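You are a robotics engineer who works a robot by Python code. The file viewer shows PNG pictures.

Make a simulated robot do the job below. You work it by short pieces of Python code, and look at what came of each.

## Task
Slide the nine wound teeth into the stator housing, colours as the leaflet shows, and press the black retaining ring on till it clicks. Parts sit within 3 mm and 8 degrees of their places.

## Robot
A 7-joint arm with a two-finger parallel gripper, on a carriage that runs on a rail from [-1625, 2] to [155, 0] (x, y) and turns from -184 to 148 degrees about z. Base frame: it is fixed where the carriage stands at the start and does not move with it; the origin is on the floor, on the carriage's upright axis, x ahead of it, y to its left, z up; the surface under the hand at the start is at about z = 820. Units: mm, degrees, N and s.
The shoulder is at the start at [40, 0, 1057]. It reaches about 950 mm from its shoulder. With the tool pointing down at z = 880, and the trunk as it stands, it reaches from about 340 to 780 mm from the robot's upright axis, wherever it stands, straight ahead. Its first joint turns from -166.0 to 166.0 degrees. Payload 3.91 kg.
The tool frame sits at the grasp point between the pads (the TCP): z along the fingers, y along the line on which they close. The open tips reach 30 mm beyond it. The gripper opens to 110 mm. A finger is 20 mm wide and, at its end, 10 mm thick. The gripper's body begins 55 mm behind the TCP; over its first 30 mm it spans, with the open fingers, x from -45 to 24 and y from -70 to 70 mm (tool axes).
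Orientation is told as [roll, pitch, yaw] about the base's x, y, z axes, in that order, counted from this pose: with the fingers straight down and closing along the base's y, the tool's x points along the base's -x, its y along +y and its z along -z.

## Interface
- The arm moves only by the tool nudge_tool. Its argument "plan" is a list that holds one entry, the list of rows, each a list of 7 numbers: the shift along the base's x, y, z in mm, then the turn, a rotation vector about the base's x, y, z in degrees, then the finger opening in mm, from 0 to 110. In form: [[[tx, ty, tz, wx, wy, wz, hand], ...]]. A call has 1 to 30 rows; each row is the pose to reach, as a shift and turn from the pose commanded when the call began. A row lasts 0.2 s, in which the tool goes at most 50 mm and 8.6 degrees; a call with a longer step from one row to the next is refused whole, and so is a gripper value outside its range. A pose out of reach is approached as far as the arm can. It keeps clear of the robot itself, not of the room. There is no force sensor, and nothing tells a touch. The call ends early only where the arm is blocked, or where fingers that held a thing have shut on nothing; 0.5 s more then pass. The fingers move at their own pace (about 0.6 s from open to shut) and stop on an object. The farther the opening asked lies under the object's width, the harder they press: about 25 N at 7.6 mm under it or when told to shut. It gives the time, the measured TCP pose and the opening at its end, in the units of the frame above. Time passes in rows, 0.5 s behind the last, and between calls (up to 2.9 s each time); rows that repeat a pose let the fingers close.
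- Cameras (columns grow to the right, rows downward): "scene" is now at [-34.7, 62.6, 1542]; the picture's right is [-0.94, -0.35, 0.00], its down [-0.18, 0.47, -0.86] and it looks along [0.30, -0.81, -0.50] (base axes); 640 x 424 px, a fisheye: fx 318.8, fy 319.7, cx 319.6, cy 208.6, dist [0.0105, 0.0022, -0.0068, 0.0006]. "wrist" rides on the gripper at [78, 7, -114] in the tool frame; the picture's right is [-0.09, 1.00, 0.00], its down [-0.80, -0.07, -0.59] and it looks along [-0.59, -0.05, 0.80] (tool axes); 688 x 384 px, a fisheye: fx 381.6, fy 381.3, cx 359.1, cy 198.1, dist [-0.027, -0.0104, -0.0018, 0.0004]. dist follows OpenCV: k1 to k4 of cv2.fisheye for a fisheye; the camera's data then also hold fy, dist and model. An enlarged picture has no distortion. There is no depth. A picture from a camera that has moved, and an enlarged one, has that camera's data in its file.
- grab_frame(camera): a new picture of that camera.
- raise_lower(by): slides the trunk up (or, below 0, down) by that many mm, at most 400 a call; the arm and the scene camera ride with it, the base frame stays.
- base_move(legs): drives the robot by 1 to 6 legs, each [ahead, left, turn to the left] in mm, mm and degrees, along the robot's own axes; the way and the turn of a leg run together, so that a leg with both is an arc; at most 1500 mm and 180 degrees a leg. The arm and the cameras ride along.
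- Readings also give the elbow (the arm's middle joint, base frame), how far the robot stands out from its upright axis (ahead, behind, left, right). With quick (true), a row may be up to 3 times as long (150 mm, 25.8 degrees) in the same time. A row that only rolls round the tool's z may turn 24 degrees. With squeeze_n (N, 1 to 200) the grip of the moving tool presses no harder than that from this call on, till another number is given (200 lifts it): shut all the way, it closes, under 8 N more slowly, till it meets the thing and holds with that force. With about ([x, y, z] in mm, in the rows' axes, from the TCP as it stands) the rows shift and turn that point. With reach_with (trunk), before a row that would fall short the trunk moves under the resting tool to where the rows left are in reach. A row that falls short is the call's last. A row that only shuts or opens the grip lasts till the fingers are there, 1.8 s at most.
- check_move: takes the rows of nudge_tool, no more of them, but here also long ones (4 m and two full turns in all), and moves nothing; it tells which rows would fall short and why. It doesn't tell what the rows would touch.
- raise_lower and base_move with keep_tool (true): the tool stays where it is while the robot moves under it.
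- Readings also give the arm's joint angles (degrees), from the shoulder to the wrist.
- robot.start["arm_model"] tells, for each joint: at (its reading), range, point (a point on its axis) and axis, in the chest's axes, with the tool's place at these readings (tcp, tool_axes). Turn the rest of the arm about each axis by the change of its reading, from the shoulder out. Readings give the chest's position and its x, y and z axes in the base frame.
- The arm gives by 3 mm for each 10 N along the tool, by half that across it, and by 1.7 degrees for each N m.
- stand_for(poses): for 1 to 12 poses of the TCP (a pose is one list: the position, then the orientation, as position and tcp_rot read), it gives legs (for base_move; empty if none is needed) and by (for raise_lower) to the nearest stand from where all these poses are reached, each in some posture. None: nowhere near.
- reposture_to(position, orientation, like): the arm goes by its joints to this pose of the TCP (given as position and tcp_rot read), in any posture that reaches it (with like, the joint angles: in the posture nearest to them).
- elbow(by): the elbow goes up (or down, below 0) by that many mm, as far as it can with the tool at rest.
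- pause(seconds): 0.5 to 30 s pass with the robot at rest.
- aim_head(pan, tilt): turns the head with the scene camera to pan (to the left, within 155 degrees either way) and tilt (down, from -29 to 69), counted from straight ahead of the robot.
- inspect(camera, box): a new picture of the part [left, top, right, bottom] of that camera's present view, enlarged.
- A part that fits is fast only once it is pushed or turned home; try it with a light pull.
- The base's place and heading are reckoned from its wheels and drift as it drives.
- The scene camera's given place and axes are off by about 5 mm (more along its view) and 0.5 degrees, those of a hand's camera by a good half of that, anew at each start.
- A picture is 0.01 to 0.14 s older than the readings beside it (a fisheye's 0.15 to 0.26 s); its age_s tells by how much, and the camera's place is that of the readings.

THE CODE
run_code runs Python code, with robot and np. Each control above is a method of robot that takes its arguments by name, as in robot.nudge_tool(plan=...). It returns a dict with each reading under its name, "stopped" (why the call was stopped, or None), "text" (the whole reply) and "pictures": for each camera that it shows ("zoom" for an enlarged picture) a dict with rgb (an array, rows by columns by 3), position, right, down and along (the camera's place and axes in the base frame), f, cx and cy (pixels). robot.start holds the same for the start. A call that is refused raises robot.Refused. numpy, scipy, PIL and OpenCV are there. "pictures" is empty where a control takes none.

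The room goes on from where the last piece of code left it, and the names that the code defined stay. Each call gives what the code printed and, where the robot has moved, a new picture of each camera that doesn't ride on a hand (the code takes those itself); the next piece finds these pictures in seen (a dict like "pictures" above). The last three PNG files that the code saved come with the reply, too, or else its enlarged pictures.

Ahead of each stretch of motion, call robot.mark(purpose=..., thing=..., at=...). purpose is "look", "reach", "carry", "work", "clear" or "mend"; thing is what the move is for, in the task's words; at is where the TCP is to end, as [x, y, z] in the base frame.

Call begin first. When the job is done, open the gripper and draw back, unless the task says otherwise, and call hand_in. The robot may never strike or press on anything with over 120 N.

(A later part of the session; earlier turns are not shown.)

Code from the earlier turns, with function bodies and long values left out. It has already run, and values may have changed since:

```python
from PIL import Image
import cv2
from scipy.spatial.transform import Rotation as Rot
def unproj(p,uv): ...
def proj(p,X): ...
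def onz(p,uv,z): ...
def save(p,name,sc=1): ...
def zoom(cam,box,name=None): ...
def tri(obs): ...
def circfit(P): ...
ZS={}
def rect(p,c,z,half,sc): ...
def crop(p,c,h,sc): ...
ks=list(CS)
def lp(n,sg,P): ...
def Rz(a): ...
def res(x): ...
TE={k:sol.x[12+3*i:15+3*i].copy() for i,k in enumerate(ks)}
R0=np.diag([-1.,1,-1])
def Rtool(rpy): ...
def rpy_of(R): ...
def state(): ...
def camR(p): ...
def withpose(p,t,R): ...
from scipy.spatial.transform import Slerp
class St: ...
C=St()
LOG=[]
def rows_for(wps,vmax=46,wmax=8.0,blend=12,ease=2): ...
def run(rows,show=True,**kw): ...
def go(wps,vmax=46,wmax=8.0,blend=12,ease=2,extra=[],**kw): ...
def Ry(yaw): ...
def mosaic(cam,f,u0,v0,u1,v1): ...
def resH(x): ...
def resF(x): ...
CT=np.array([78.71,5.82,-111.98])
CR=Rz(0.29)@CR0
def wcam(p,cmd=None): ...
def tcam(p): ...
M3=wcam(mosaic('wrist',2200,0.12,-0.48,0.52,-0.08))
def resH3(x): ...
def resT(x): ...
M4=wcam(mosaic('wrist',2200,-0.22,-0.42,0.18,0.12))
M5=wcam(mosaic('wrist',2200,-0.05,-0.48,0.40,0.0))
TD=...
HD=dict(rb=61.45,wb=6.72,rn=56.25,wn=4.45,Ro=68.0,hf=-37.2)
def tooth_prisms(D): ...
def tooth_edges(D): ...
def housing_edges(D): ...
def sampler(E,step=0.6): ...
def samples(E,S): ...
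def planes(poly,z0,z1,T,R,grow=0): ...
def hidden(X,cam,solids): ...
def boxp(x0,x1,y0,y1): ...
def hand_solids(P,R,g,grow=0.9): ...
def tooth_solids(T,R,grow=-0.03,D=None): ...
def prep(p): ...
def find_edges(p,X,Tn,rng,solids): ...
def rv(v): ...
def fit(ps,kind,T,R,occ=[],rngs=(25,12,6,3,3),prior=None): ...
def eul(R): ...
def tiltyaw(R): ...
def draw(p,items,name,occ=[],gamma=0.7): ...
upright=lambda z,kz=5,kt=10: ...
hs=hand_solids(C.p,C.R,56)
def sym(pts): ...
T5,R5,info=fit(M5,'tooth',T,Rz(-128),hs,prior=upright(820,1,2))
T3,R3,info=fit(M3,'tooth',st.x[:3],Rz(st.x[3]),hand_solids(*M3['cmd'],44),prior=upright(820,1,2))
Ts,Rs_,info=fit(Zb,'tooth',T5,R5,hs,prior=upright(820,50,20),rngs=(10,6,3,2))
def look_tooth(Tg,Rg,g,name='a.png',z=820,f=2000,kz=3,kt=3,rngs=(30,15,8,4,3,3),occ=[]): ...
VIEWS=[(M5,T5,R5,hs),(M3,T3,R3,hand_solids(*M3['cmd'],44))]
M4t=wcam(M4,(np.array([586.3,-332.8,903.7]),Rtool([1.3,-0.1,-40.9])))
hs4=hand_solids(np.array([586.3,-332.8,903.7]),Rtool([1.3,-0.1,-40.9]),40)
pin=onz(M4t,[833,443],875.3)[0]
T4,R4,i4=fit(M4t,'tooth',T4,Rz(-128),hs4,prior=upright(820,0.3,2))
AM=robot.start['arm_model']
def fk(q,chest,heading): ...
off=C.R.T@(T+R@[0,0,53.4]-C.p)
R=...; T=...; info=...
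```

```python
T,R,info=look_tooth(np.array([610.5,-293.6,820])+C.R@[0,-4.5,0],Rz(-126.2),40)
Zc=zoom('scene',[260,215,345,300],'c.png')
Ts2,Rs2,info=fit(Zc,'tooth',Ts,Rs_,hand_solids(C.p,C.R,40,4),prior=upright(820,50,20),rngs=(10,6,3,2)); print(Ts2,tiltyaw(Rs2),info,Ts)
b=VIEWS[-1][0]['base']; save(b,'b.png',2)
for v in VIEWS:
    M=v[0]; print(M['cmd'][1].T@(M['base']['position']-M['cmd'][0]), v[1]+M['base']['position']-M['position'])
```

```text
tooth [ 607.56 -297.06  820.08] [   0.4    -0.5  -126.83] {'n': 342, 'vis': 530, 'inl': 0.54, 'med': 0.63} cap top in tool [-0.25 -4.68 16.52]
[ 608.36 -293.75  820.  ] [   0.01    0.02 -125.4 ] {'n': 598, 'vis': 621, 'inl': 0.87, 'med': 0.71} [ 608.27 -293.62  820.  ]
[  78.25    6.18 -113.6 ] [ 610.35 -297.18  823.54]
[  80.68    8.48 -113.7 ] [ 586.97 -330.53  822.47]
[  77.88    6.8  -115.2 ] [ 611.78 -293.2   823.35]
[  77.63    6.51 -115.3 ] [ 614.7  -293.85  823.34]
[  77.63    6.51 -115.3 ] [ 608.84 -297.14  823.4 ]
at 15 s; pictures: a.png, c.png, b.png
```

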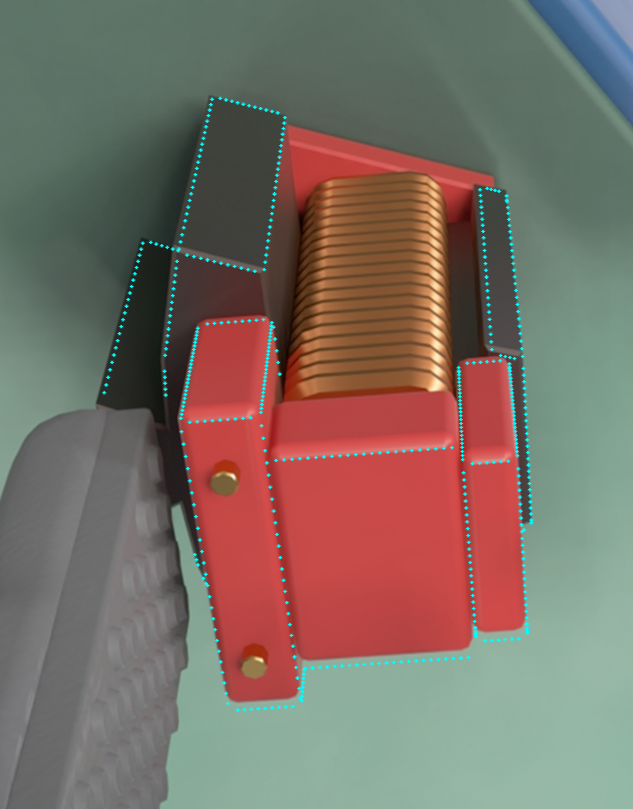

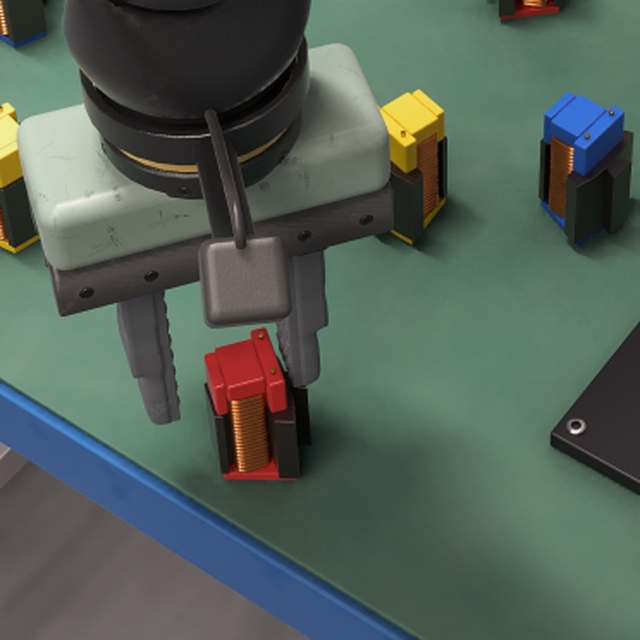

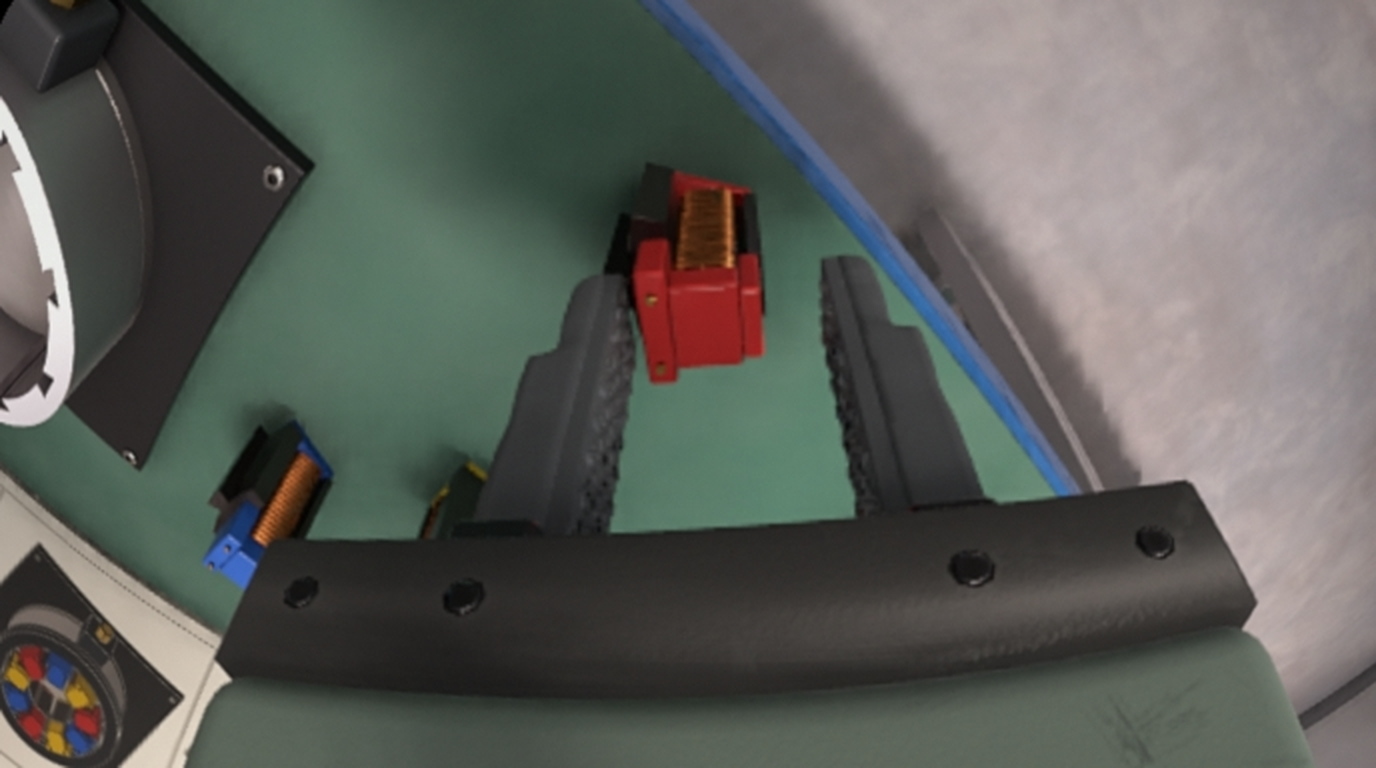

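```python
r=robot.pause(seconds=0.5); print(r['clock'],r['position'],r['tcp_rot'],r['joint angles'])
T,R,info=look_tooth(T,R,40); print(VIEWS[-1][0]['base']['age_s'],VIEWS[-1][0]['base']['position'],VIEWS[-2][0]['base']['position'])
```

```text
15.7 [610.7, -295.1, 890.7] [-0.1, -0.1, -36.3] [10.9, 39.1, 32.4, 105.4, -29.3, 44.0, 28.2]
tooth [ 607.05 -296.21  821.2 ] [   0.47   -0.41 -126.37] {'n': 410, 'vis': 530, 'inl': 0.58, 'med': 1.05} cap top in tool [ 0.66 -4.19 15.4 ]
0.213 [ 551.7 -242.5 1005.4] [ 551.7 -242.5 1005.3]
at 16 s; pictures: scene, a.png
```

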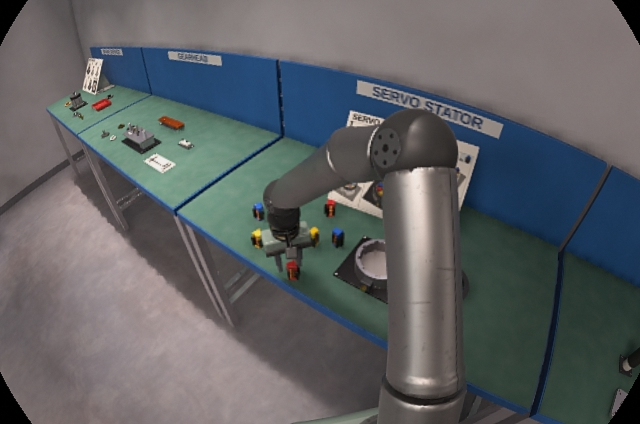

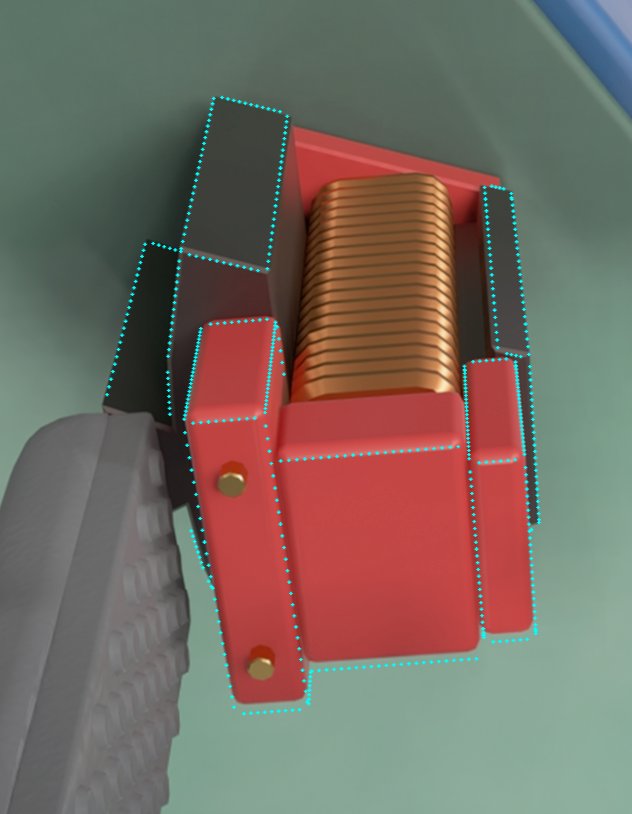

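```python
def rows_for(wps,vmax=46,wmax=8.0,blend=12,ease=2,tail=True,head=True):
    P=[C.p]+[np.array(w[0],float) for w in wps]; Rs=Rot.from_matrix([C.R]+[w[1] for w in wps]); G=[C.g]+[w[2] for w in wps]
    P=np.array(P); k=46/wmax
    S=[0]
    for i in range(len(wps)): S.append(S[-1]+max(np.linalg.norm(P[i+1]-P[i]),k*np.degrees((Rs[i+1]*Rs[i].inv()).magnitude()),1e-3))
    S=np.array(S);tot=S[-1]
    s=np.linspace(0,tot,4001); sm=(s[1:]+s[:-1])/2; ds=tot/4000
    v=np.array([w[3] if len(w)>3 else vmax for w in wps],float)[np.clip(np.searchsorted(S,sm)-1,0,len(wps)-1)]
    if tail: v=np.minimum(v,3*0.45**(1/3)*(tot-sm)**(2/3))
    else: v=np.minimum(v,np.sqrt(2*16*(tot-sm))+4)
    if head: v=np.minimum(v,np.sqrt(2*18*sm)+3)
    for i in range(1,len(v)): v[i]=min(v[i],np.sqrt(v[i-1]**2+2*22*ds)) if i>20 else v[i]
    for i in range(len(v)-2,-1,-1): v[i]=min(v[i],np.sqrt(v[i+1]**2+2*20*ds))
    t=np.r_[0,np.cumsum(ds/v)]; n=max(1,int(np.ceil(t[-1]-0.05)))
    ss=np.interp(np.arange(1,n+1)/n*t[-1],t,s); ss[-1]=tot
    sl=Slerp(S,Rs); rows=[]
    for u in ss:
        p=np.array([np.interp(u,S,P[:,j]) for j in range(3)])
        for i in range(1,len(S)-1):
            v0=(P[i]-P[i-1])/(S[i]-S[i-1]);v1=(P[i+1]-P[i])/(S[i+1]-S[i])
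            h=min(blend,(S[i]-S[i-1])/2,(S[i+1]-S[i])/2)
            if h>0 and abs(u-S[i])<h: p=p+(v1-v0)*(h-abs(u-S[i]))**2/(4*h)
        w=np.degrees((sl(min(u,tot))*Rs[0].inv()).as_rotvec())
        rows.append([float(x) for x in (*(p-C.p),*w,np.interp(u,S,G))])
    return rows
def go(wps,vmax=46,wmax=8.0,blend=12,tail=True,extra=[],**kw):
    rows=rows_for(wps,vmax,wmax,blend,tail=tail)
    for g in extra: rows.append(rows[-1][:6]+[float(g)])
    assert len(rows)<=30,len(rows)
    return run(rows,**kw)
for d in (4,30,200): print(np.diff([0]+[x[0] for x in rows_for([(C.p+[d,0,0],C.R,40)])]))
tg=C.p+C.R@[0.2,-4.2,0]
r=go([(tg,C.R,32)],extra=[0])
T,R,info=look_tooth(np.r_[tg[:2],820.5],Rz(-126.2),24,kt=0.5)
```

```text
[3.44 0.56]
[10.93 10.74  5.69  2.24  0.4 ]
[16.1  36.13 45.17 41.49 28.76 17.93  9.67  3.95  0.8 ]
t 16.8 rows 4 cmd [ 607.86 -296.87  890.  ] [  0.    0.  -36.2] meas [609.5, -297.8, 891.0] [0.0, 0.0, -36.3] grip 23.4 q [11.3, 39.1, 32.4, 105.5, -29.2, 44.0, 27.7] stopped None
tooth [ 607.98 -298.09  819.22] [   0.94   -0.09 -126.08] {'n': 278, 'vis': 386, 'inl': 0.57, 'med': 0.47} cap top in tool [-1.58 -0.46 17.39]
at 17 s; pictures: scene, a.png
```

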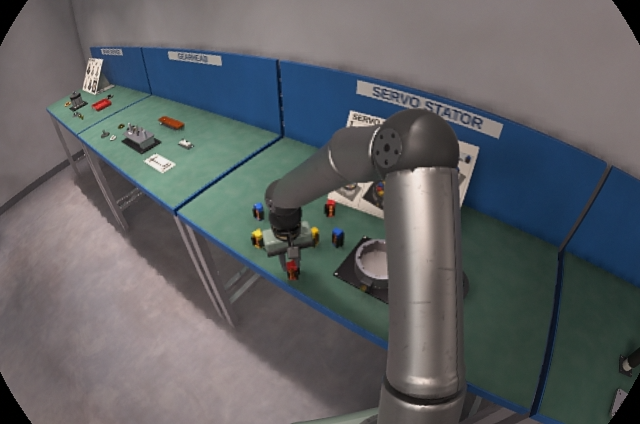

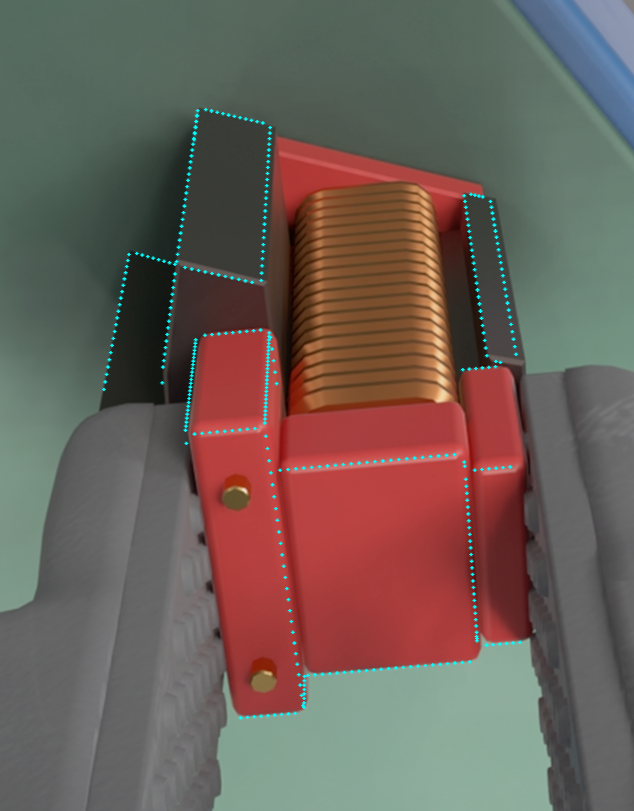

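```python
TD.update(bv=0.7,rp=49.2,wp=8.1,hp=55.3,pr=0.95,rs=27.0,rs2=29.7,hm=53.4,hcb=37.4)
def tooth_edges(D,cam=None,sel=None):
    E=[]
    for poly,z0,z1,tag in tooth_prisms(D):
        if tag=='occ': continue
        n=len(poly)
        if tag in('cap','mid'):
            if cam is None: 
                E+=[([*poly[i],z1],[*poly[(i+1)%4],z1],1) for i in range(4)]; continue
            b=D['bv']; lo=np.r_[poly.min(0),z0 if tag=='mid' else D['hcb']]+b; hi=np.r_[poly.max(0),D['hm'] if tag=='mid' else z1]-b
            for ax in range(3):
                j,k=[a for a in range(3) if a!=ax]
                for sj in(-1,1):
                    for sk in(-1,1):
                        if tag=='mid' and not(ax==0 and sk==1): continue
                        a=lo.copy(); a[j]=hi[j] if sj>0 else lo[j]; a[k]=hi[k] if sk>0 else lo[k]; c=a.copy(); c[ax]=hi[ax]
                        nn=np.cross(np.eye(3)[ax],cam-a); nn/=np.linalg.norm(nn)
                        if nn[j]*sj+nn[k]*sk<0: nn=-nn
                        okk=nn[j]*sj>=0 and nn[k]*sk>=0
                        inner=(ax!=0) and (sj*np.sign(lo[0])<0) and not (ax==2 and lo[0]>0)
                        E.append((a+b*nn,c+b*nn,(0.2 if inner else 0.8)*okk))
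            continue
        for i in range(n):
            a,b=poly[i],poly[(i+1)%n]
            skip=(tag=='yoke' and i in(3,7)) or (tag=='dove' and i==3) or (tag=='shoe' and i==1)
            if not skip: E+=[([*a,z1],[*b,z1],0.6),([*a,z0],[*b,z0],1)]
            if (tag=='yoke' and i in(2,3,4,5)): continue
            E.append(([*a,z0],[*a,z1],1))
    for sg in(-1,1):
        an=np.radians(np.arange(0,361,45)); pts=np.c_[D['rp']-40+D['pr']*1.06*np.cos(an),sg*D['wp']+D['pr']*1.06*np.sin(an),np.full(9,D['hp'])]
        E+=[(pts[i],pts[i+1],0.8) for i in range(8)]
    return E
def fit(ps,kind,T,R,occ=[],rngs=(25,12,6,3,3),prior=None):
    if isinstance(ps,dict): ps=[ps]
    T=np.array(T,float); SM=[]
    for p in ps:
        E=tooth_edges(TD,R.T@(p['position']-T)) if kind=='tooth' else housing_edges(HD) if kind=='housing' else kind
        E=[e for e in E if e[2]>0]; SM.append(samples(E,sampler(E)))
    for rng in rngs:
        own=(tooth_solids(T,R,-0.32)[:3]+tooth_solids(T,R)[3:]) if kind=='tooth' else []
        obs=[find_edges(p,T+m[0]@R.T,m[1]@R.T,max(2,rng*p.get('rs',1)),list(p.get('occ',occ))+own) for p,m in zip(ps,SM)]
        ww=[np.ones(o[0].sum()) for o in obs]
        for it in range(4):
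            def raw(x):
                Rn=rv(x[3:])@R
                return [((proj(p,T+x[:3]+m[0][o[0]]@Rn.T)-o[1][o[0]])*o[2][o[0]]).sum(1) for p,o,m in zip(ps,obs,SM)]
            def f(x):
                out=[e*m[2][o[0]]*o[3][o[0]]*k for e,o,k,m in zip(raw(x),obs,ww,SM)]+[x*1e-3]
                if prior: out.append(np.array(prior(T+x[:3],rv(x[3:])@R)))
                return np.concatenate(out)
            f0=f(np.zeros(6)); J=np.stack([(f(np.eye(6)[i]*1e-3)-f0)/1e-3 for i in range(6)],1)
            x=-np.linalg.lstsq(J,f0,rcond=None)[0]; es=raw(x)
            T=T+x[:3];R=rv(x[3:])@R
            ww=[1/np.sqrt(1+(e/max(0.8,rng/5))**2) for e in es]
    e=np.concatenate(es)
    return T,R,dict(n=len(e),vis=int(sum(o[4].sum() for o in obs)),inl=round(float((np.abs(e)<1.5).sum()/max(1,sum(o[4].sum() for o in obs))),2),med=round(float(np.median(np.abs(e))),2))
def draw(p,items,name,occ=[],gamma=0.7):
    im=(255*(p['rgb']/255.)**gamma).astype('u1').copy()
    sol=list(occ)
    for kind,T,R in items:
        if kind=='tooth': sol+=tooth_solids(T,R,-0.32)[:3]+tooth_solids(T,R)[3:]
    for kind,T,R in items:
        E=tooth_edges(TD,R.T@(p['position']-T)) if kind=='tooth' else housing_edges(HD) if kind=='housing' else kind
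        E=[e for e in E if e[2]>0]
        Xl,_,_=samples(E,sampler(E)); X=T+Xl@R.T
        for u,v in proj(p,X[~hidden(X,p['position'],sol)]):
            if abs(u)<5000 and abs(v)<5000: cv2.circle(im,(int(u*16),int(v*16)),14,(0,255,255) if kind=='tooth' else (0,200,0),-1,cv2.LINE_AA,4)
    if name: Image.fromarray(im).save(name)
    return im
def refine_dims(views,fixed,rngs=(8,5,3,2.5),zs=None):
    keys=[k for k in TD if k not in fixed]; views=[list(v) for v in views]
    for rng in rngs:
        data=[]
        for M,T,R,hs in views:
            cam=R.T@(M['position']-T); E=tooth_edges(TD,cam); S=sampler(E); X,Tn,w=samples(E,S)
            o=find_edges(M,T+X@R.T,Tn@R.T,max(2,rng*M.get('rs',1)),hs+tooth_solids(T,R,-0.32)[:3]+tooth_solids(T,R)[3:]); data.append((cam,S,w*o[3]*o[0],o))
        d0=np.array([TD[k] for k in keys])
        def one(i,D,x):
            M,T,R,hs=views[i];cam,S,w,o=data[i]; X=samples(tooth_edges(D,cam),S)[0]
            return ((proj(M,T+x[:3]+X@(rv(x[3:])@R).T)-o[1])*o[2]).sum(1)
        for it in range(3):
            Js=[];fs=[];nv=len(views)
            for i in range(nv):
                e=one(i,TD,np.zeros(6)); w=data[i][2]/np.sqrt(1+(e/max(1,rng/3))**2); J=np.zeros((len(e)+3,len(keys)+6*nv))
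                for j,k in enumerate(keys): J[:-3,j]=(one(i,{**TD,k:TD[k]+0.01},np.zeros(6))-e)/0.01*w
                for j in range(6): J[:-3,len(keys)+6*i+j]=(one(i,TD,np.eye(6)[j]*0.01)-e)/0.01*w
                R=views[i][2]; J[-3,len(keys)+6*i+3]=2;J[-2,len(keys)+6*i+4]=2;J[-1,len(keys)+6*i+2]=0.3
                Js.append(J);fs.append(np.r_[e*w,-2*np.degrees(R[1,2]),2*np.degrees(R[0,2]),0.3*(views[i][1][2]-(zs[i] if zs else 820))])
            J=np.vstack(Js+[np.eye(len(keys),len(keys)+6*nv)*1.5]);f=np.concatenate(fs+[1.5*(np.array([TD[k] for k in keys])-d0)])
            x=-np.linalg.lstsq(J,f,rcond=None)[0]
            for j,k in enumerate(keys): TD[k]=float(TD[k]+x[j])
            for i in range(nv): xx=x[len(keys)+6*i:][:6]; views[i][1]=views[i][1]+xx[:3]; views[i][2]=rv(xx[3:])@views[i][2]
    return views
vs=[VIEWS[i] for i in (0,1,2,5,6)]+[(M4t,T4,R4,hs4)]
vs=[(M,*fit(M,'tooth',T,R,hs,prior=upright(820,1,3),rngs=(16,12,8))[:2],hs) for M,T,R,hs in vs]
for k in ks:
    ZS[k]['rs']=0.4; T_,R_,i_=fit(ZS[k],'tooth',np.r_[TE[k][:2],820],Rz(TE[k][2]),[],prior=upright(820,50,20),rngs=(8,5,3)); vs.append((ZS[k],T_,R_,[]))
vs=refine_dims(vs,['ro','ri','hb','ri2'])
print({k:round(v,2) for k,v in TD.items()})
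ims=[]
for M,T,R,hs in vs:
    T,R,i_=fit(M,'tooth',T,R,hs,prior=upright(820,0.3,0.5),rngs=(6,3,3)); print(T,tiltyaw(R),i_); ims.append(draw(M,[('tooth',T,R)],None,hs))
Image.fromarray(ims[0]).save('a.png');Image.fromarray(ims[4]).resize((1268,1622)).crop((100,150,1200,1500)).save('b.png')
```

```text
{'hb': 3.5, 'hy': 36.86, 'hc': 53.22, 'rd': 60.97, 'wd': 6.03, 'rn': 55.7, 'wn': 3.68, 'rf': 55.19, 'wf': 9.54, 'ryo': 52.78, 'wyo': 18.68, 'ryi': 46.18, 'wyi': 16.28, 'rs': 26.9, 'ws': 7.75, 'rs2': 29.85, 'ws2': 8.58, 'ro': 52, 'wo': 12.94, 'ro2': 45.93, 'ri': 28, 'ri2': 32, 'wi': 7.94, 'wm': 9.37, 'bv': 0.98, 'rp': 48.98, 'wp': 8.01, 'hp': 55.05, 'pr': 0.98, 'hm': 53.35, 'hcb': 37.16}
[ 608.68 -296.6   825.21] [   0.03    0.19 -126.92] {'n': 517, 'vis': 520, 'inl': 0.99, 'med': 0.18}
[ 585.99 -333.65  823.45] [  -0.49   -0.58 -131.19] {'n': 503, 'vis': 519, 'inl': 0.96, 'med': 0.2}
[ 610.28 -293.31  821.12] [  -0.17   -0.07 -126.23] {'n': 457, 'vis': 459, 'inl': 0.95, 'med': 0.17}
[ 606.98 -296.09  821.78] [  -0.16   -0.05 -126.68] {'n': 444, 'vis': 445, 'inl': 0.93, 'med': 0.22}
[ 607.33 -297.13  822.3 ] [   0.3     0.5  -126.22] {'n': 284, 'vis': 288, 'inl': 0.95, 'med': 0.13}
[ 603.31 -302.35  822.84] [  -0.33   -0.55 -126.69] {'n': 348, 'vis': 350, 'inl': 0.96, 'med': 0.21}
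[ 551.05 -376.53  823.98] [  -0.06    0.36 -124.01] {'n': 502, 'vis': 516, 'inl': 0.96, 'med': 0.28}
[ 656.03 -553.72  823.62] [ 0.28  0.67 24.63] {'n': 530, 'vis': 549, 'inl': 0.92, 'med': 0.32}
[ 779.95 -531.08  825.31] [ -0.29   0.91 128.15] {'n': 438, 'vis': 457, 'inl': 0.95, 'med': 0.28}
[ 630.05 -422.46  823.14] [ 0.09  0.19 74.77] {'n': 575, 'vis': 597, 'inl': 0.92, 'med': 0.29}
[ 754.18 -323.33  822.95] [  0.27   0.19 -14.  ] {'n': 463, 'vis': 468, 'inl': 0.98, 'med': 0.21}
[ 777.85 -683.29  825.48] [-0.12  0.48 89.94] {'n': 582, 'vis': 608, 'inl': 0.94, 'med': 0.36}
[ 573.93 -459.1   824.05] [ -0.13   0.51 175.75] {'n': 574, 'vis': 592, 'inl': 0.95, 'med': 0.28}
[ 831.65 -410.45  823.3 ] [  0.11   0.03 -23.29] {'n': 529, 'vis': 532, 'inl': 0.97, 'med': 0.26}
[ 843.14 -492.16  823.31] [-0.29  0.6  72.26] {'n': 553, 'vis': 576, 'inl': 0.92, 'med': 0.2}
at 17 s; pictures: a.png, b.png
```

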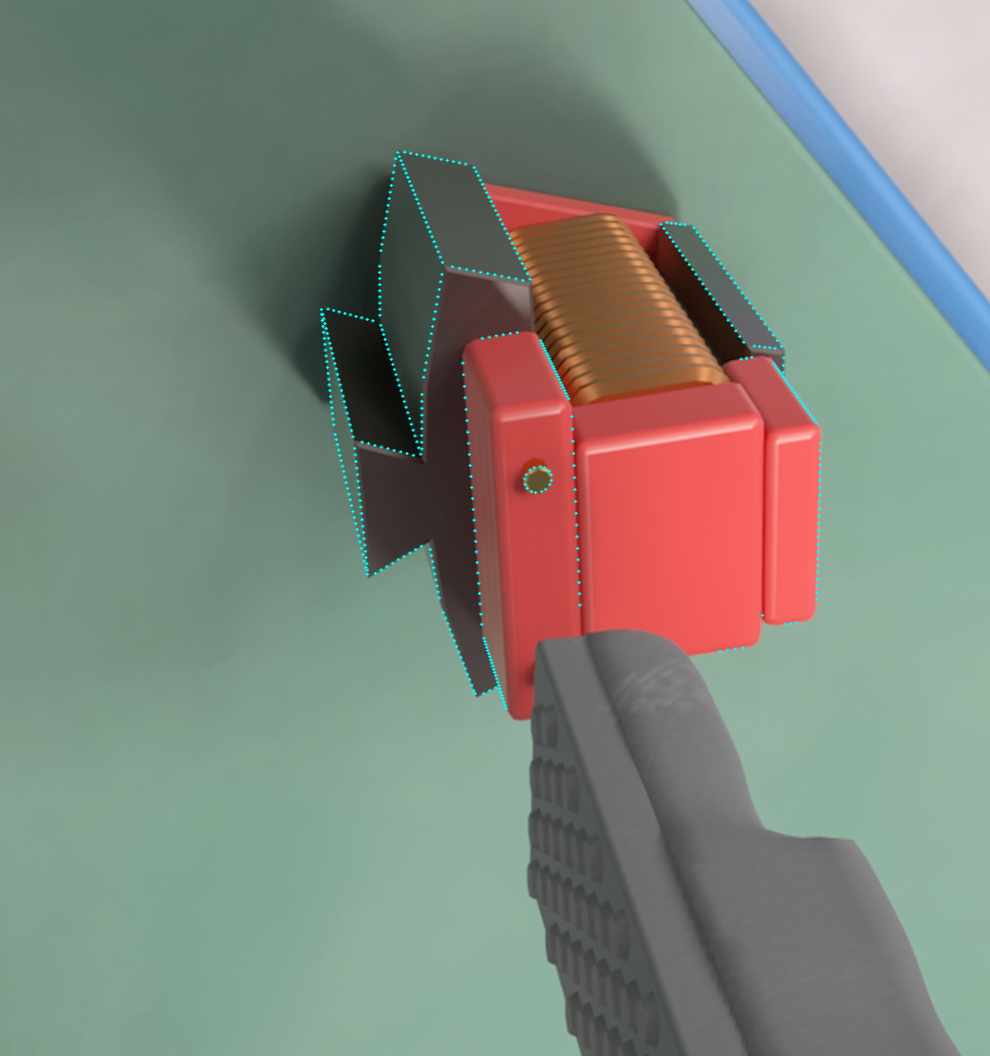

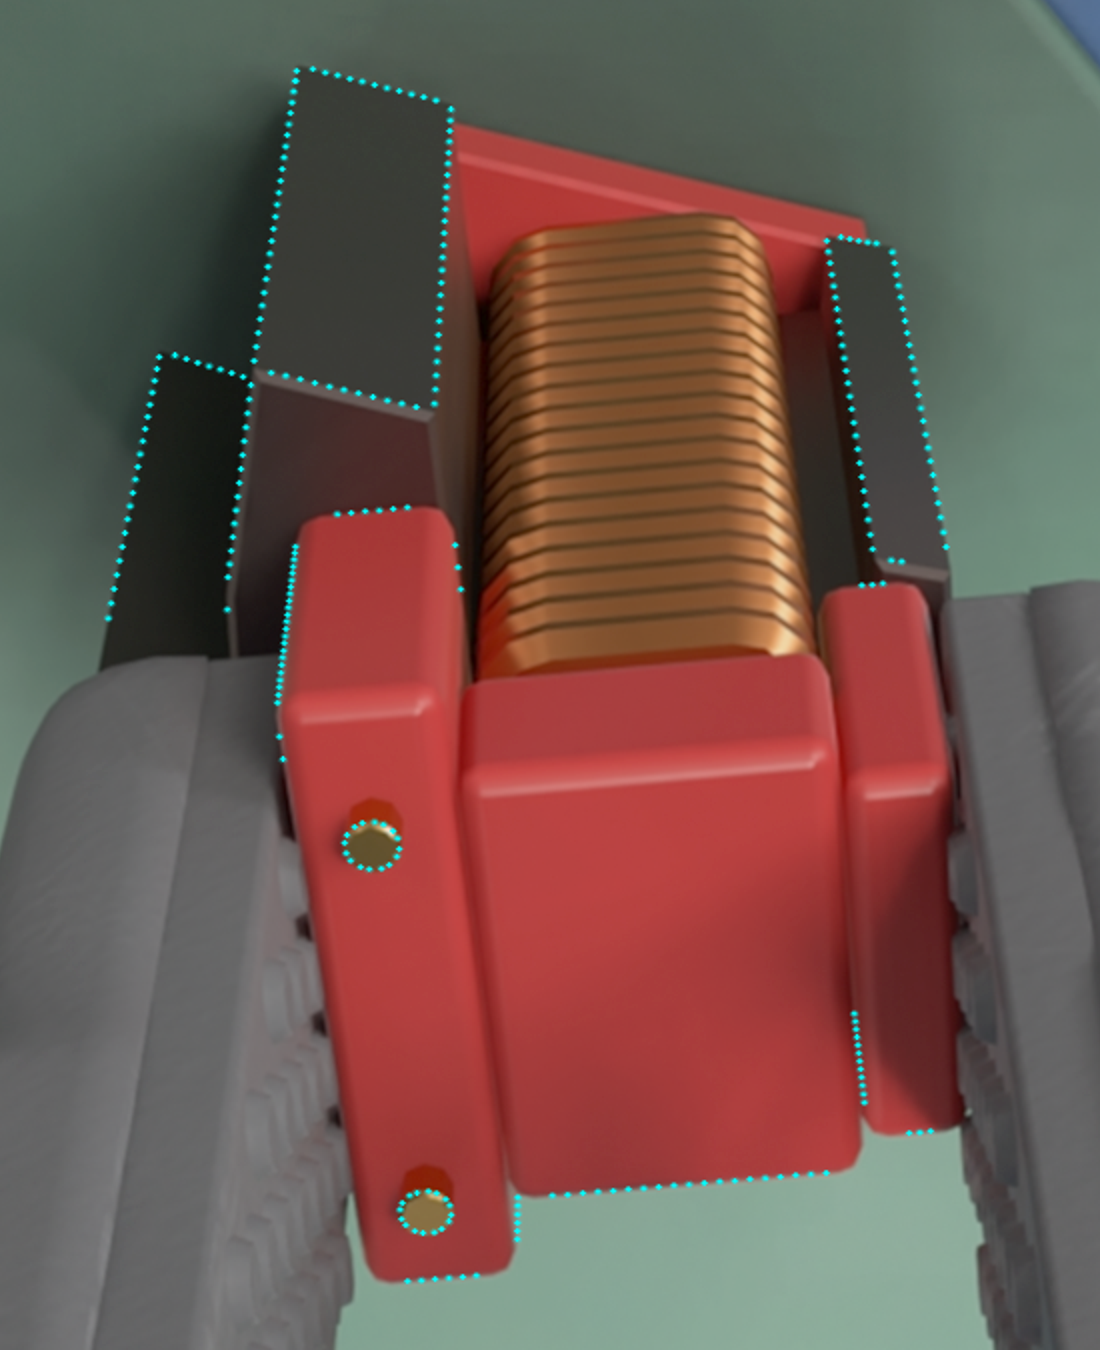

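```python
ZT=822.0
M,T,R,hs=vs[4]; T,R,_=fit(M,'tooth',T,R,hs,rngs=(4,3))
IH=[C.R.T@(T-C.p),C.R.T@R]; print(IH[0],np.degrees(Rot.from_matrix(IH[1]@Rz(-90).T@R0).as_rotvec()))
HC=np.array([426.3,-445.5,873.5]); HY=0.0
def tool_for(Tt,Rt_):
    Rr=Rt_@IH[1].T; return Tt-Rr@IH[0],Rr
def slot_pose(a,h,TH=None,RH=None):
    TH=HC if TH is None else TH; RH=Rz(HY) if RH is None else RH
    return TH+RH@Rz(a)@[40,0,h],RH@Rz(a)
Pt,Rt=tool_for(*slot_pose(270,4)); print(Pt,rpy_of(Rt))
robot.mark(purpose='carry',thing='red wound tooth',at=[426,-486,904])
Rm=Slerp([0,1],Rot.from_matrix([C.R,Rt]))(0.5).as_matrix()
r=go([(C.p+[0,0,22],C.R,0),((520,-388,966),Rm,0),(Pt+[8,8,8],Rt,0),(Pt,Rt,0)],blend=25)
def hview(f=1700):
    cam=dict(position=C.p+C.R@CT,right=(C.R@CR)[:,0],down=(C.R@CR)[:,1],along=(C.R@CR)[:,2],f=1,cx=0,cy=0)
    an=np.radians(np.arange(0,360,10)); X=np.vstack([HC+np.c_[72*np.cos(an),72*np.sin(an),0*an],C.p+C.R@[-18,0,12]])
    uv=proj(cam,X); lo=np.maximum(uv.min(0),[-0.85,-0.54]); hi=np.minimum(uv.max(0),[0.8,0.18])
    return wcam(mosaic('wrist',f,lo[0],lo[1],hi[0],hi[1]))
MH=hview()
hs=hand_solids(C.p,C.R,24)
T,R,it=fit(MH,'tooth',C.p+C.R@IH[0],C.R@IH[1],hs,rngs=(16,8,4,3,3)); print(C.R.T@(T-C.p),it)
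TH,RH,ih=fit(MH,'housing',HC,np.eye(3),hs+tooth_solids(T,R,0.8),rngs=(35,20,10,5,3,3)); print(TH,tiltyaw(RH),ih)
draw(MH,[('tooth',T,R),('housing',TH,RH)],'a.png',hs)
def rel(T,R,TH,RH,a):
    F=RH@Rz(a); return F.T@(T+R@[18.5,0,3.5]-TH)-[58.5,0,0],tiltyaw(F.T@R)
print(rel(T,R,TH,RH,270))
ZSH=zoom('scene',[338,215,424,301],'b.png')
```

```text
[ 0.27 -0.52 67.7 ] [ 0.58 -0.05  0.01]
[ 426.63 -485.66  945.2 ] [0.58 0.05 0.02]
t 19.3 rows 11 cmd [ 426.63 -485.66  945.2 ] [0.58 0.05 0.02] meas [426.1, -488.5, 943.7] [0.4, 0.2, -0.3] grip 23.7 q [47.8, 38.9, 43.3, 100.5, -31.9, 54.3, -36.4] stopped None
[ 0.19 -0.61 67.85] {'n': 284, 'vis': 288, 'inl': 0.96, 'med': 0.18}
[ 425.37 -444.86  873.53] [-0.36  0.05 -0.03] {'n': 709, 'vis': 713, 'inl': 0.93, 'med': 0.58}
(array([0.74, 1.09, 7.25]), array([0.09, 0.34, 0.04]))
at 19 s; pictures: scene, a.png, b.png
```

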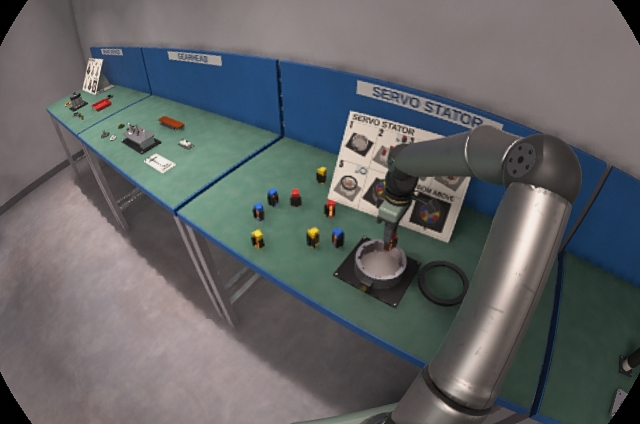

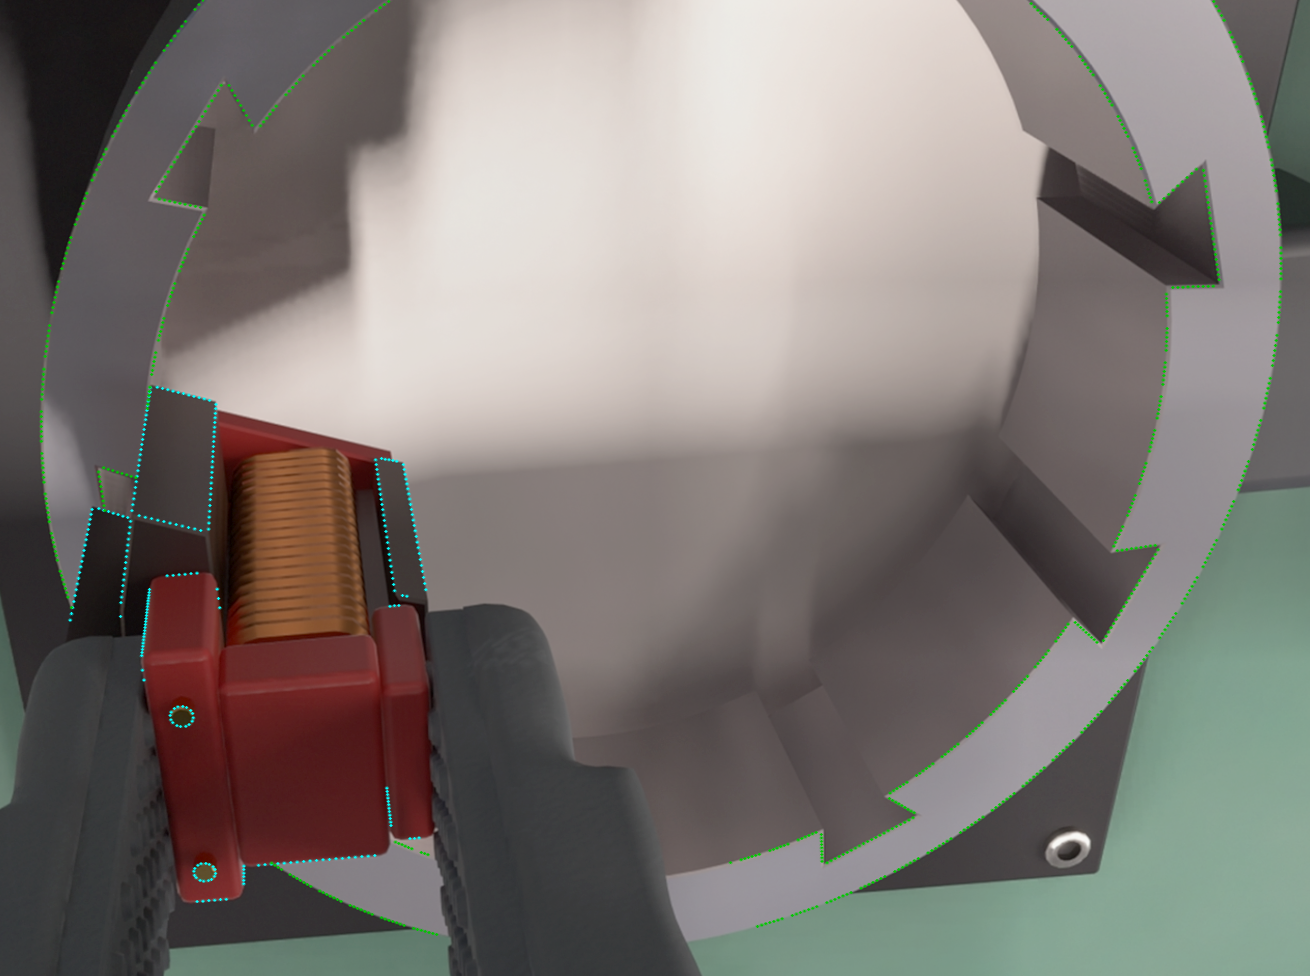

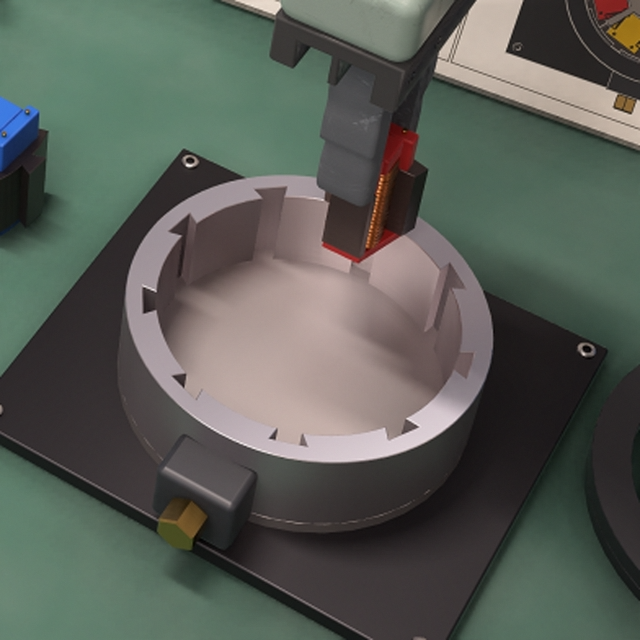

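```python
def camfix(p,Tp,Rp,TH,RH):
    A=RH@Rp.T; return withpose(p,TH+A@(p['position']-Tp),A@camR(p))
ZSH['rs']=0.5
Tq,Rq,iq=fit(ZSH,'housing',[426,-443,872],np.eye(3),hand_solids(C.p,C.R,24,4)+tooth_solids(T,R,4),rngs=(20,10,5,3,3)); print(Tq,tiltyaw(Rq),iq)
Z2=camfix(ZSH,Tq,Rq,TH,RH)
T2,R2,i2=fit([MH,Z2],'tooth',T,R,hand_solids(C.p,C.R,24,1.5),rngs=(6,4,3)); print(rel(T2,R2,TH,RH,270),i2)
SEATED=[]
def seated_solids(TH,RH,grow=1.2): return [s_ for a in SEATED for s_ in tooth_solids(*slot_pose(a,-37,TH,RH),grow)]
class Ob: pass
O=Ob(); O.T,O.R,O.TH,O.RH=T,R,TH,RH
def measure(a,name='a.png',g=24,f=1700):
    global IH
    M=hview(f); hs=hand_solids(C.p,C.R,g)
    T,R,it=fit(M,'tooth',C.p+C.R@IH[0],C.R@IH[1],hs+seated_solids(O.TH,O.RH),rngs=(16,8,4,3,3))
    occ=hs+tooth_solids(T,R,0.8)
    TH,RH,ih=fit(M,'housing',O.TH,O.RH,occ+seated_solids(O.TH,O.RH,2.5),rngs=(35,20,10,5),prior=upright(O.TH[2],3,6))
    TH,RH,ih=fit(M,'housing',TH,RH,occ+seated_solids(TH,RH),rngs=(5,3,3))
    IH=[C.R.T@(T-C.p),C.R.T@R]; O.T,O.R,O.TH,O.RH,O.M,O.it,O.ih=T,R,TH,RH,M,it,ih
    O.e,O.ang=rel(T,R,TH,RH,a)
    print('inhand',IH[0],it['inl'],'housing',TH,tiltyaw(RH),ih,'\n  err r,t,h',O.e,'ang',O.ang)
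    draw(M,[('tooth',T,R),('housing',TH,RH)],name,hs+seated_solids(TH,RH))
IH=[C.R.T@(T-C.p),C.R.T@R]
Pt,Rt=tool_for(*slot_pose(270,-1.7,TH,RH)); print(Pt,rpy_of(Rt))
r=go([(Pt,Rt,0)],vmax=3)
measure(270)
```

```text
[ 423.51 -439.88  877.28] [ 0.07  0.35 -0.14] {'n': 1223, 'vis': 1253, 'inl': 0.97, 'med': 0.19}
(array([0.75, 1.12, 7.13]), array([0.09, 0.37, 0.02])) {'n': 491, 'vis': 496, 'inl': 0.97, 'med': 0.21}
[ 425.21 -484.83  939.72] [ 0.49 -0.29 -0.03]
t 20.4 rows 3 cmd [ 425.21 -484.83  939.72] [ 0.49 -0.29 -0.03] meas [425.9, -486.4, 938.5] [0.5, -0.3, -0.2] grip 23.7 q [48.1, 39.1, 43.2, 101.4, -32.0, 52.8, -36.5] stopped None
inhand [ 0.19 -0.61 67.86] 0.92 housing [ 425.48 -445.68  873.85] [-0.19  0.39 -0.06] {'n': 746, 'vis': 752, 'inl': 0.91, 'med': 0.48} 
  err r,t,h [-0.82 -0.1   1.12] ang [ 0.36 -0.15 -0.01]
at 20 s; pictures: scene, a.png
```

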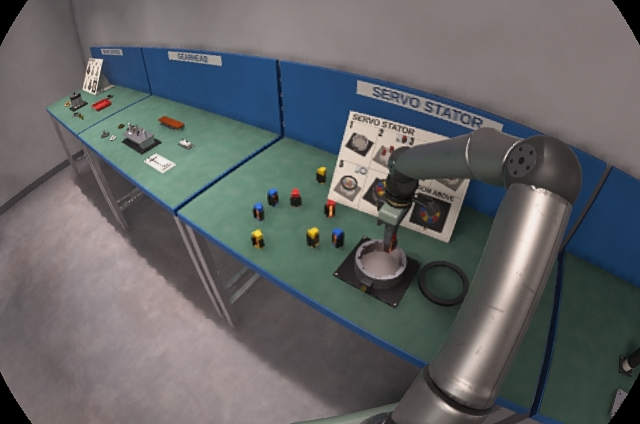

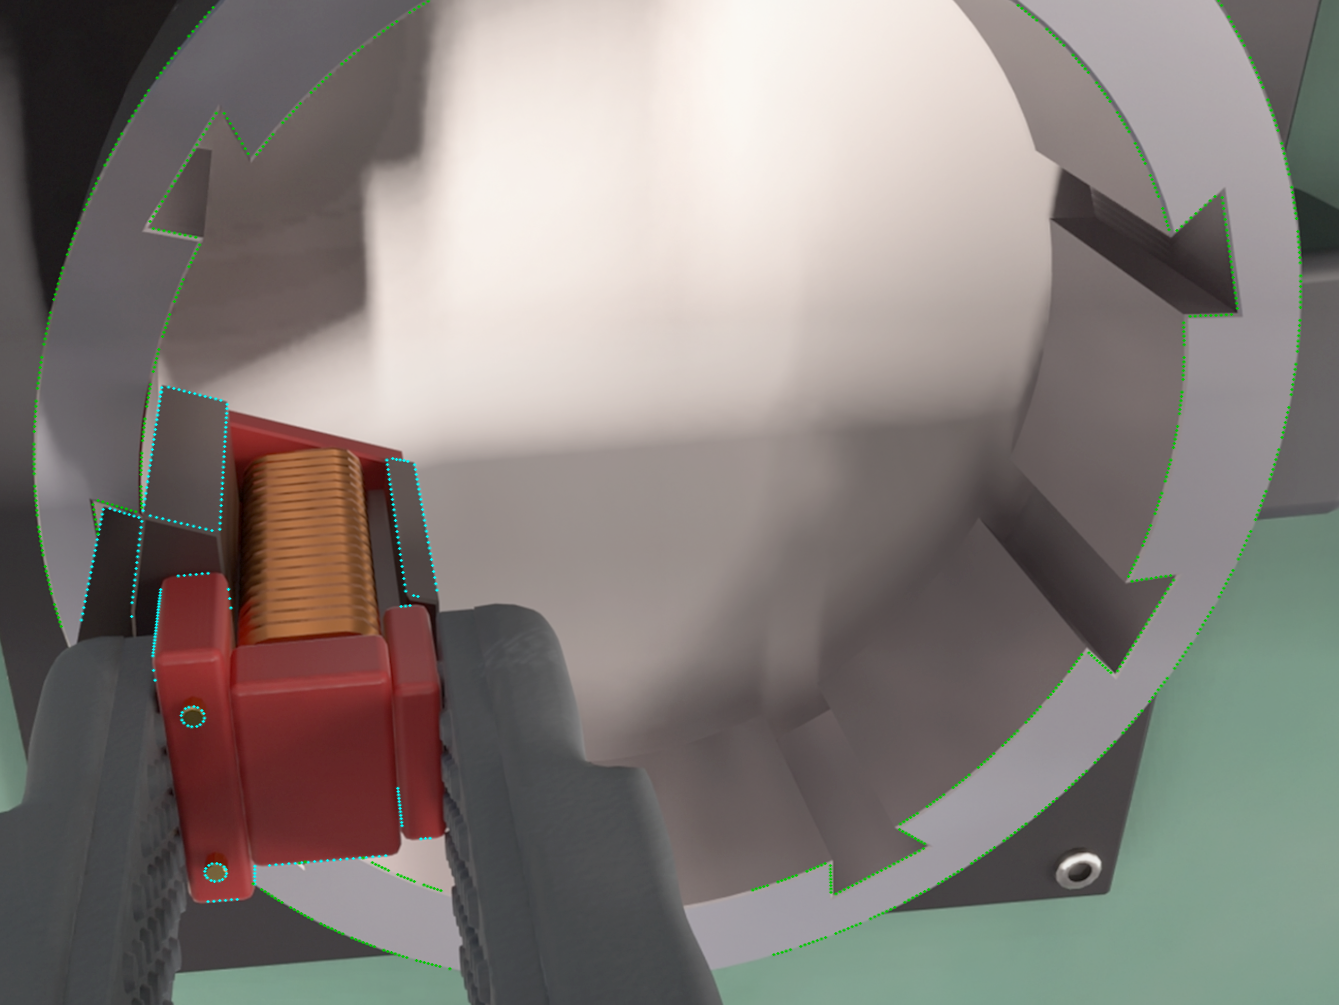

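```python
robot.mark(purpose='work',thing='red wound tooth',at=[425,-485,903])
def enter(a,gain=0.8,depth=4.5):
    F=O.RH@Rz(a); c=-gain*(F@[O.e[0]+0.1,O.e[1],0]); h=O.e[2]
    rows=[[*(c*0.9+[0,0,-0.3*h]),0,0,0,C.g],[*(c+[0,0,-h-1.0]),0,0,0,C.g],[*(c+[0,0,-h-depth+0.5]),0,0,0,C.g],[*(c+[0,0,-h-depth]),0,0,0,C.g]]
    run([[float(x) for x in r_] for r_ in rows]); measure(a)
    return O.e[2]<-2
print(enter(270))
```

```text
t 21.3 rows 4 cmd [ 425.29 -485.41  934.1 ] [ 0.49 -0.29 -0.03] meas [425.9, -485.6, 934.1] [0.5, -0.4, -0.3] grip 23.7 q [47.9, 39.4, 42.8, 101.6, -32.3, 52.2, -36.3] stopped None
inhand [ 0.22 -0.62 67.86] 0.89 housing [ 425.76 -445.11  871.44] [ 0.1  -0.05 -0.09] {'n': 739, 'vis': 744, 'inl': 0.92, 'med': 0.54} 
  err r,t,h [ 0.34 -0.29 -1.63] ang [-0.11 -0.42  0.05]
False
at 21 s; pictures: scene, a.png
```

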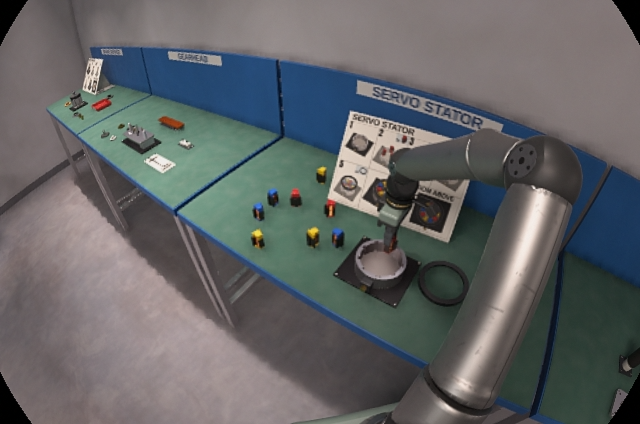

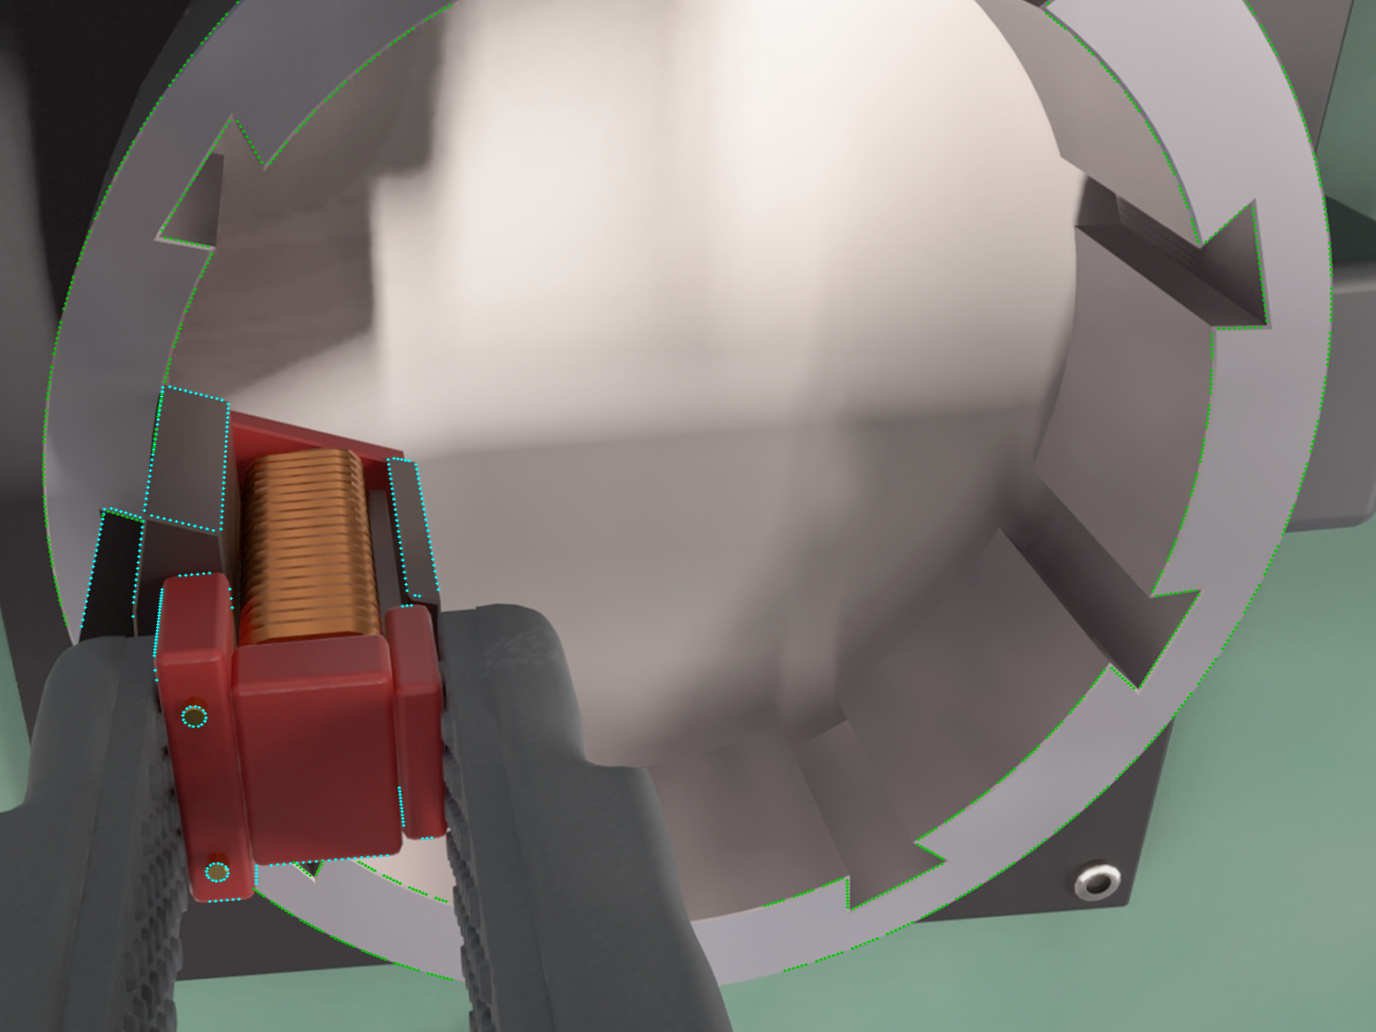

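```python
r=go([(C.p+[0.1,0.3,-32.5],C.R,0)],vmax=9)
def housing_solids(TH,RH):
    o=[]
    for k in range(9):
        a=30+40*k; pol=lambda r,b:[r*np.cos(np.radians(b)),r*np.sin(np.radians(b))]
        o.append(planes(np.array([[56.25,4.45],[61.45,6.72],pol(68,7),pol(68,20),pol(56.6,20)]),-40,0.15,TH,RH@Rz(a),0.15))
        o.append(planes(np.array([pol(56.6,-20),pol(68,-20),pol(68,-7),[61.45,-6.72],[56.25,-4.45]]),-40,0.15,TH,RH@Rz(a),0.15))
        o.append(planes(np.array([[61.45,-6.72],pol(68,-7),pol(68,7),[61.45,6.72]]),-40,0.15,TH,RH@Rz(a),0.15))
    return o
def measure(a,name='a.png',g=24,f=1700):
    global IH
    M=hview(f); hs=hand_solids(C.p,C.R,g)
    T,R,it=fit(M,'tooth',C.p+C.R@IH[0],C.R@IH[1],hs+seated_solids(O.TH,O.RH)+housing_solids(O.TH,O.RH),rngs=(16,8,4,3,3))
    occ=hs+tooth_solids(T,R,0.8); best=None
    for dz in (0,-3,-6,-10):
        TH,RH,ih=fit(M,'housing',[*O.TH[:2],873.5+dz],O.RH,occ+seated_solids(O.TH,O.RH,2.5),rngs=(35,20,10,5),prior=upright(873.5+dz,2,6))
        TH,RH,ih=fit(M,'housing',TH,RH,occ+seated_solids(TH,RH),rngs=(5,3,3))
        if best is None or ih['inl']>best[2]['inl']: best=(TH,RH,ih)
        if ih['inl']>0.8: break
    TH,RH,ih=best
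    IH=[C.R.T@(T-C.p),C.R.T@R]; O.T,O.R,O.TH,O.RH,O.M,O.it,O.ih=T,R,TH,RH,M,it,ih
    O.e,O.ang=rel(T,R,TH,RH,a)
    print('inhand',IH[0],it['inl'],'housing',TH,tiltyaw(RH),ih,'\n  err r,t,h',O.e,'ang',O.ang)
    draw(M,[('tooth',T,R),('housing',TH,RH)],name,hs+seated_solids(TH,RH))
measure(270)
ZSH=zoom('scene',[338,215,424,301],'b.png')
```

```text
t 22.6 rows 6 cmd [ 425.39 -485.11  901.6 ] [ 0.49 -0.29 -0.03] meas [425.3, -486.0, 904.1] [0.2, -0.1, -0.3] grip 23.7 q [46.0, 41.7, 40.3, 102.5, -34.5, 48.9, -34.5] stopped None
inhand [ 0.24 -0.61 67.83] 0.91 housing [ 425.28 -446.03  870.71] [-0.11 -0.42 -0.05] {'n': 726, 'vis': 728, 'inl': 0.91, 'med': 0.67} 
  err r,t,h [ -0.66   0.15 -33.02] ang [-0.43 -0.19 -0.03]
at 23 s; pictures: scene, a.png, b.png
```

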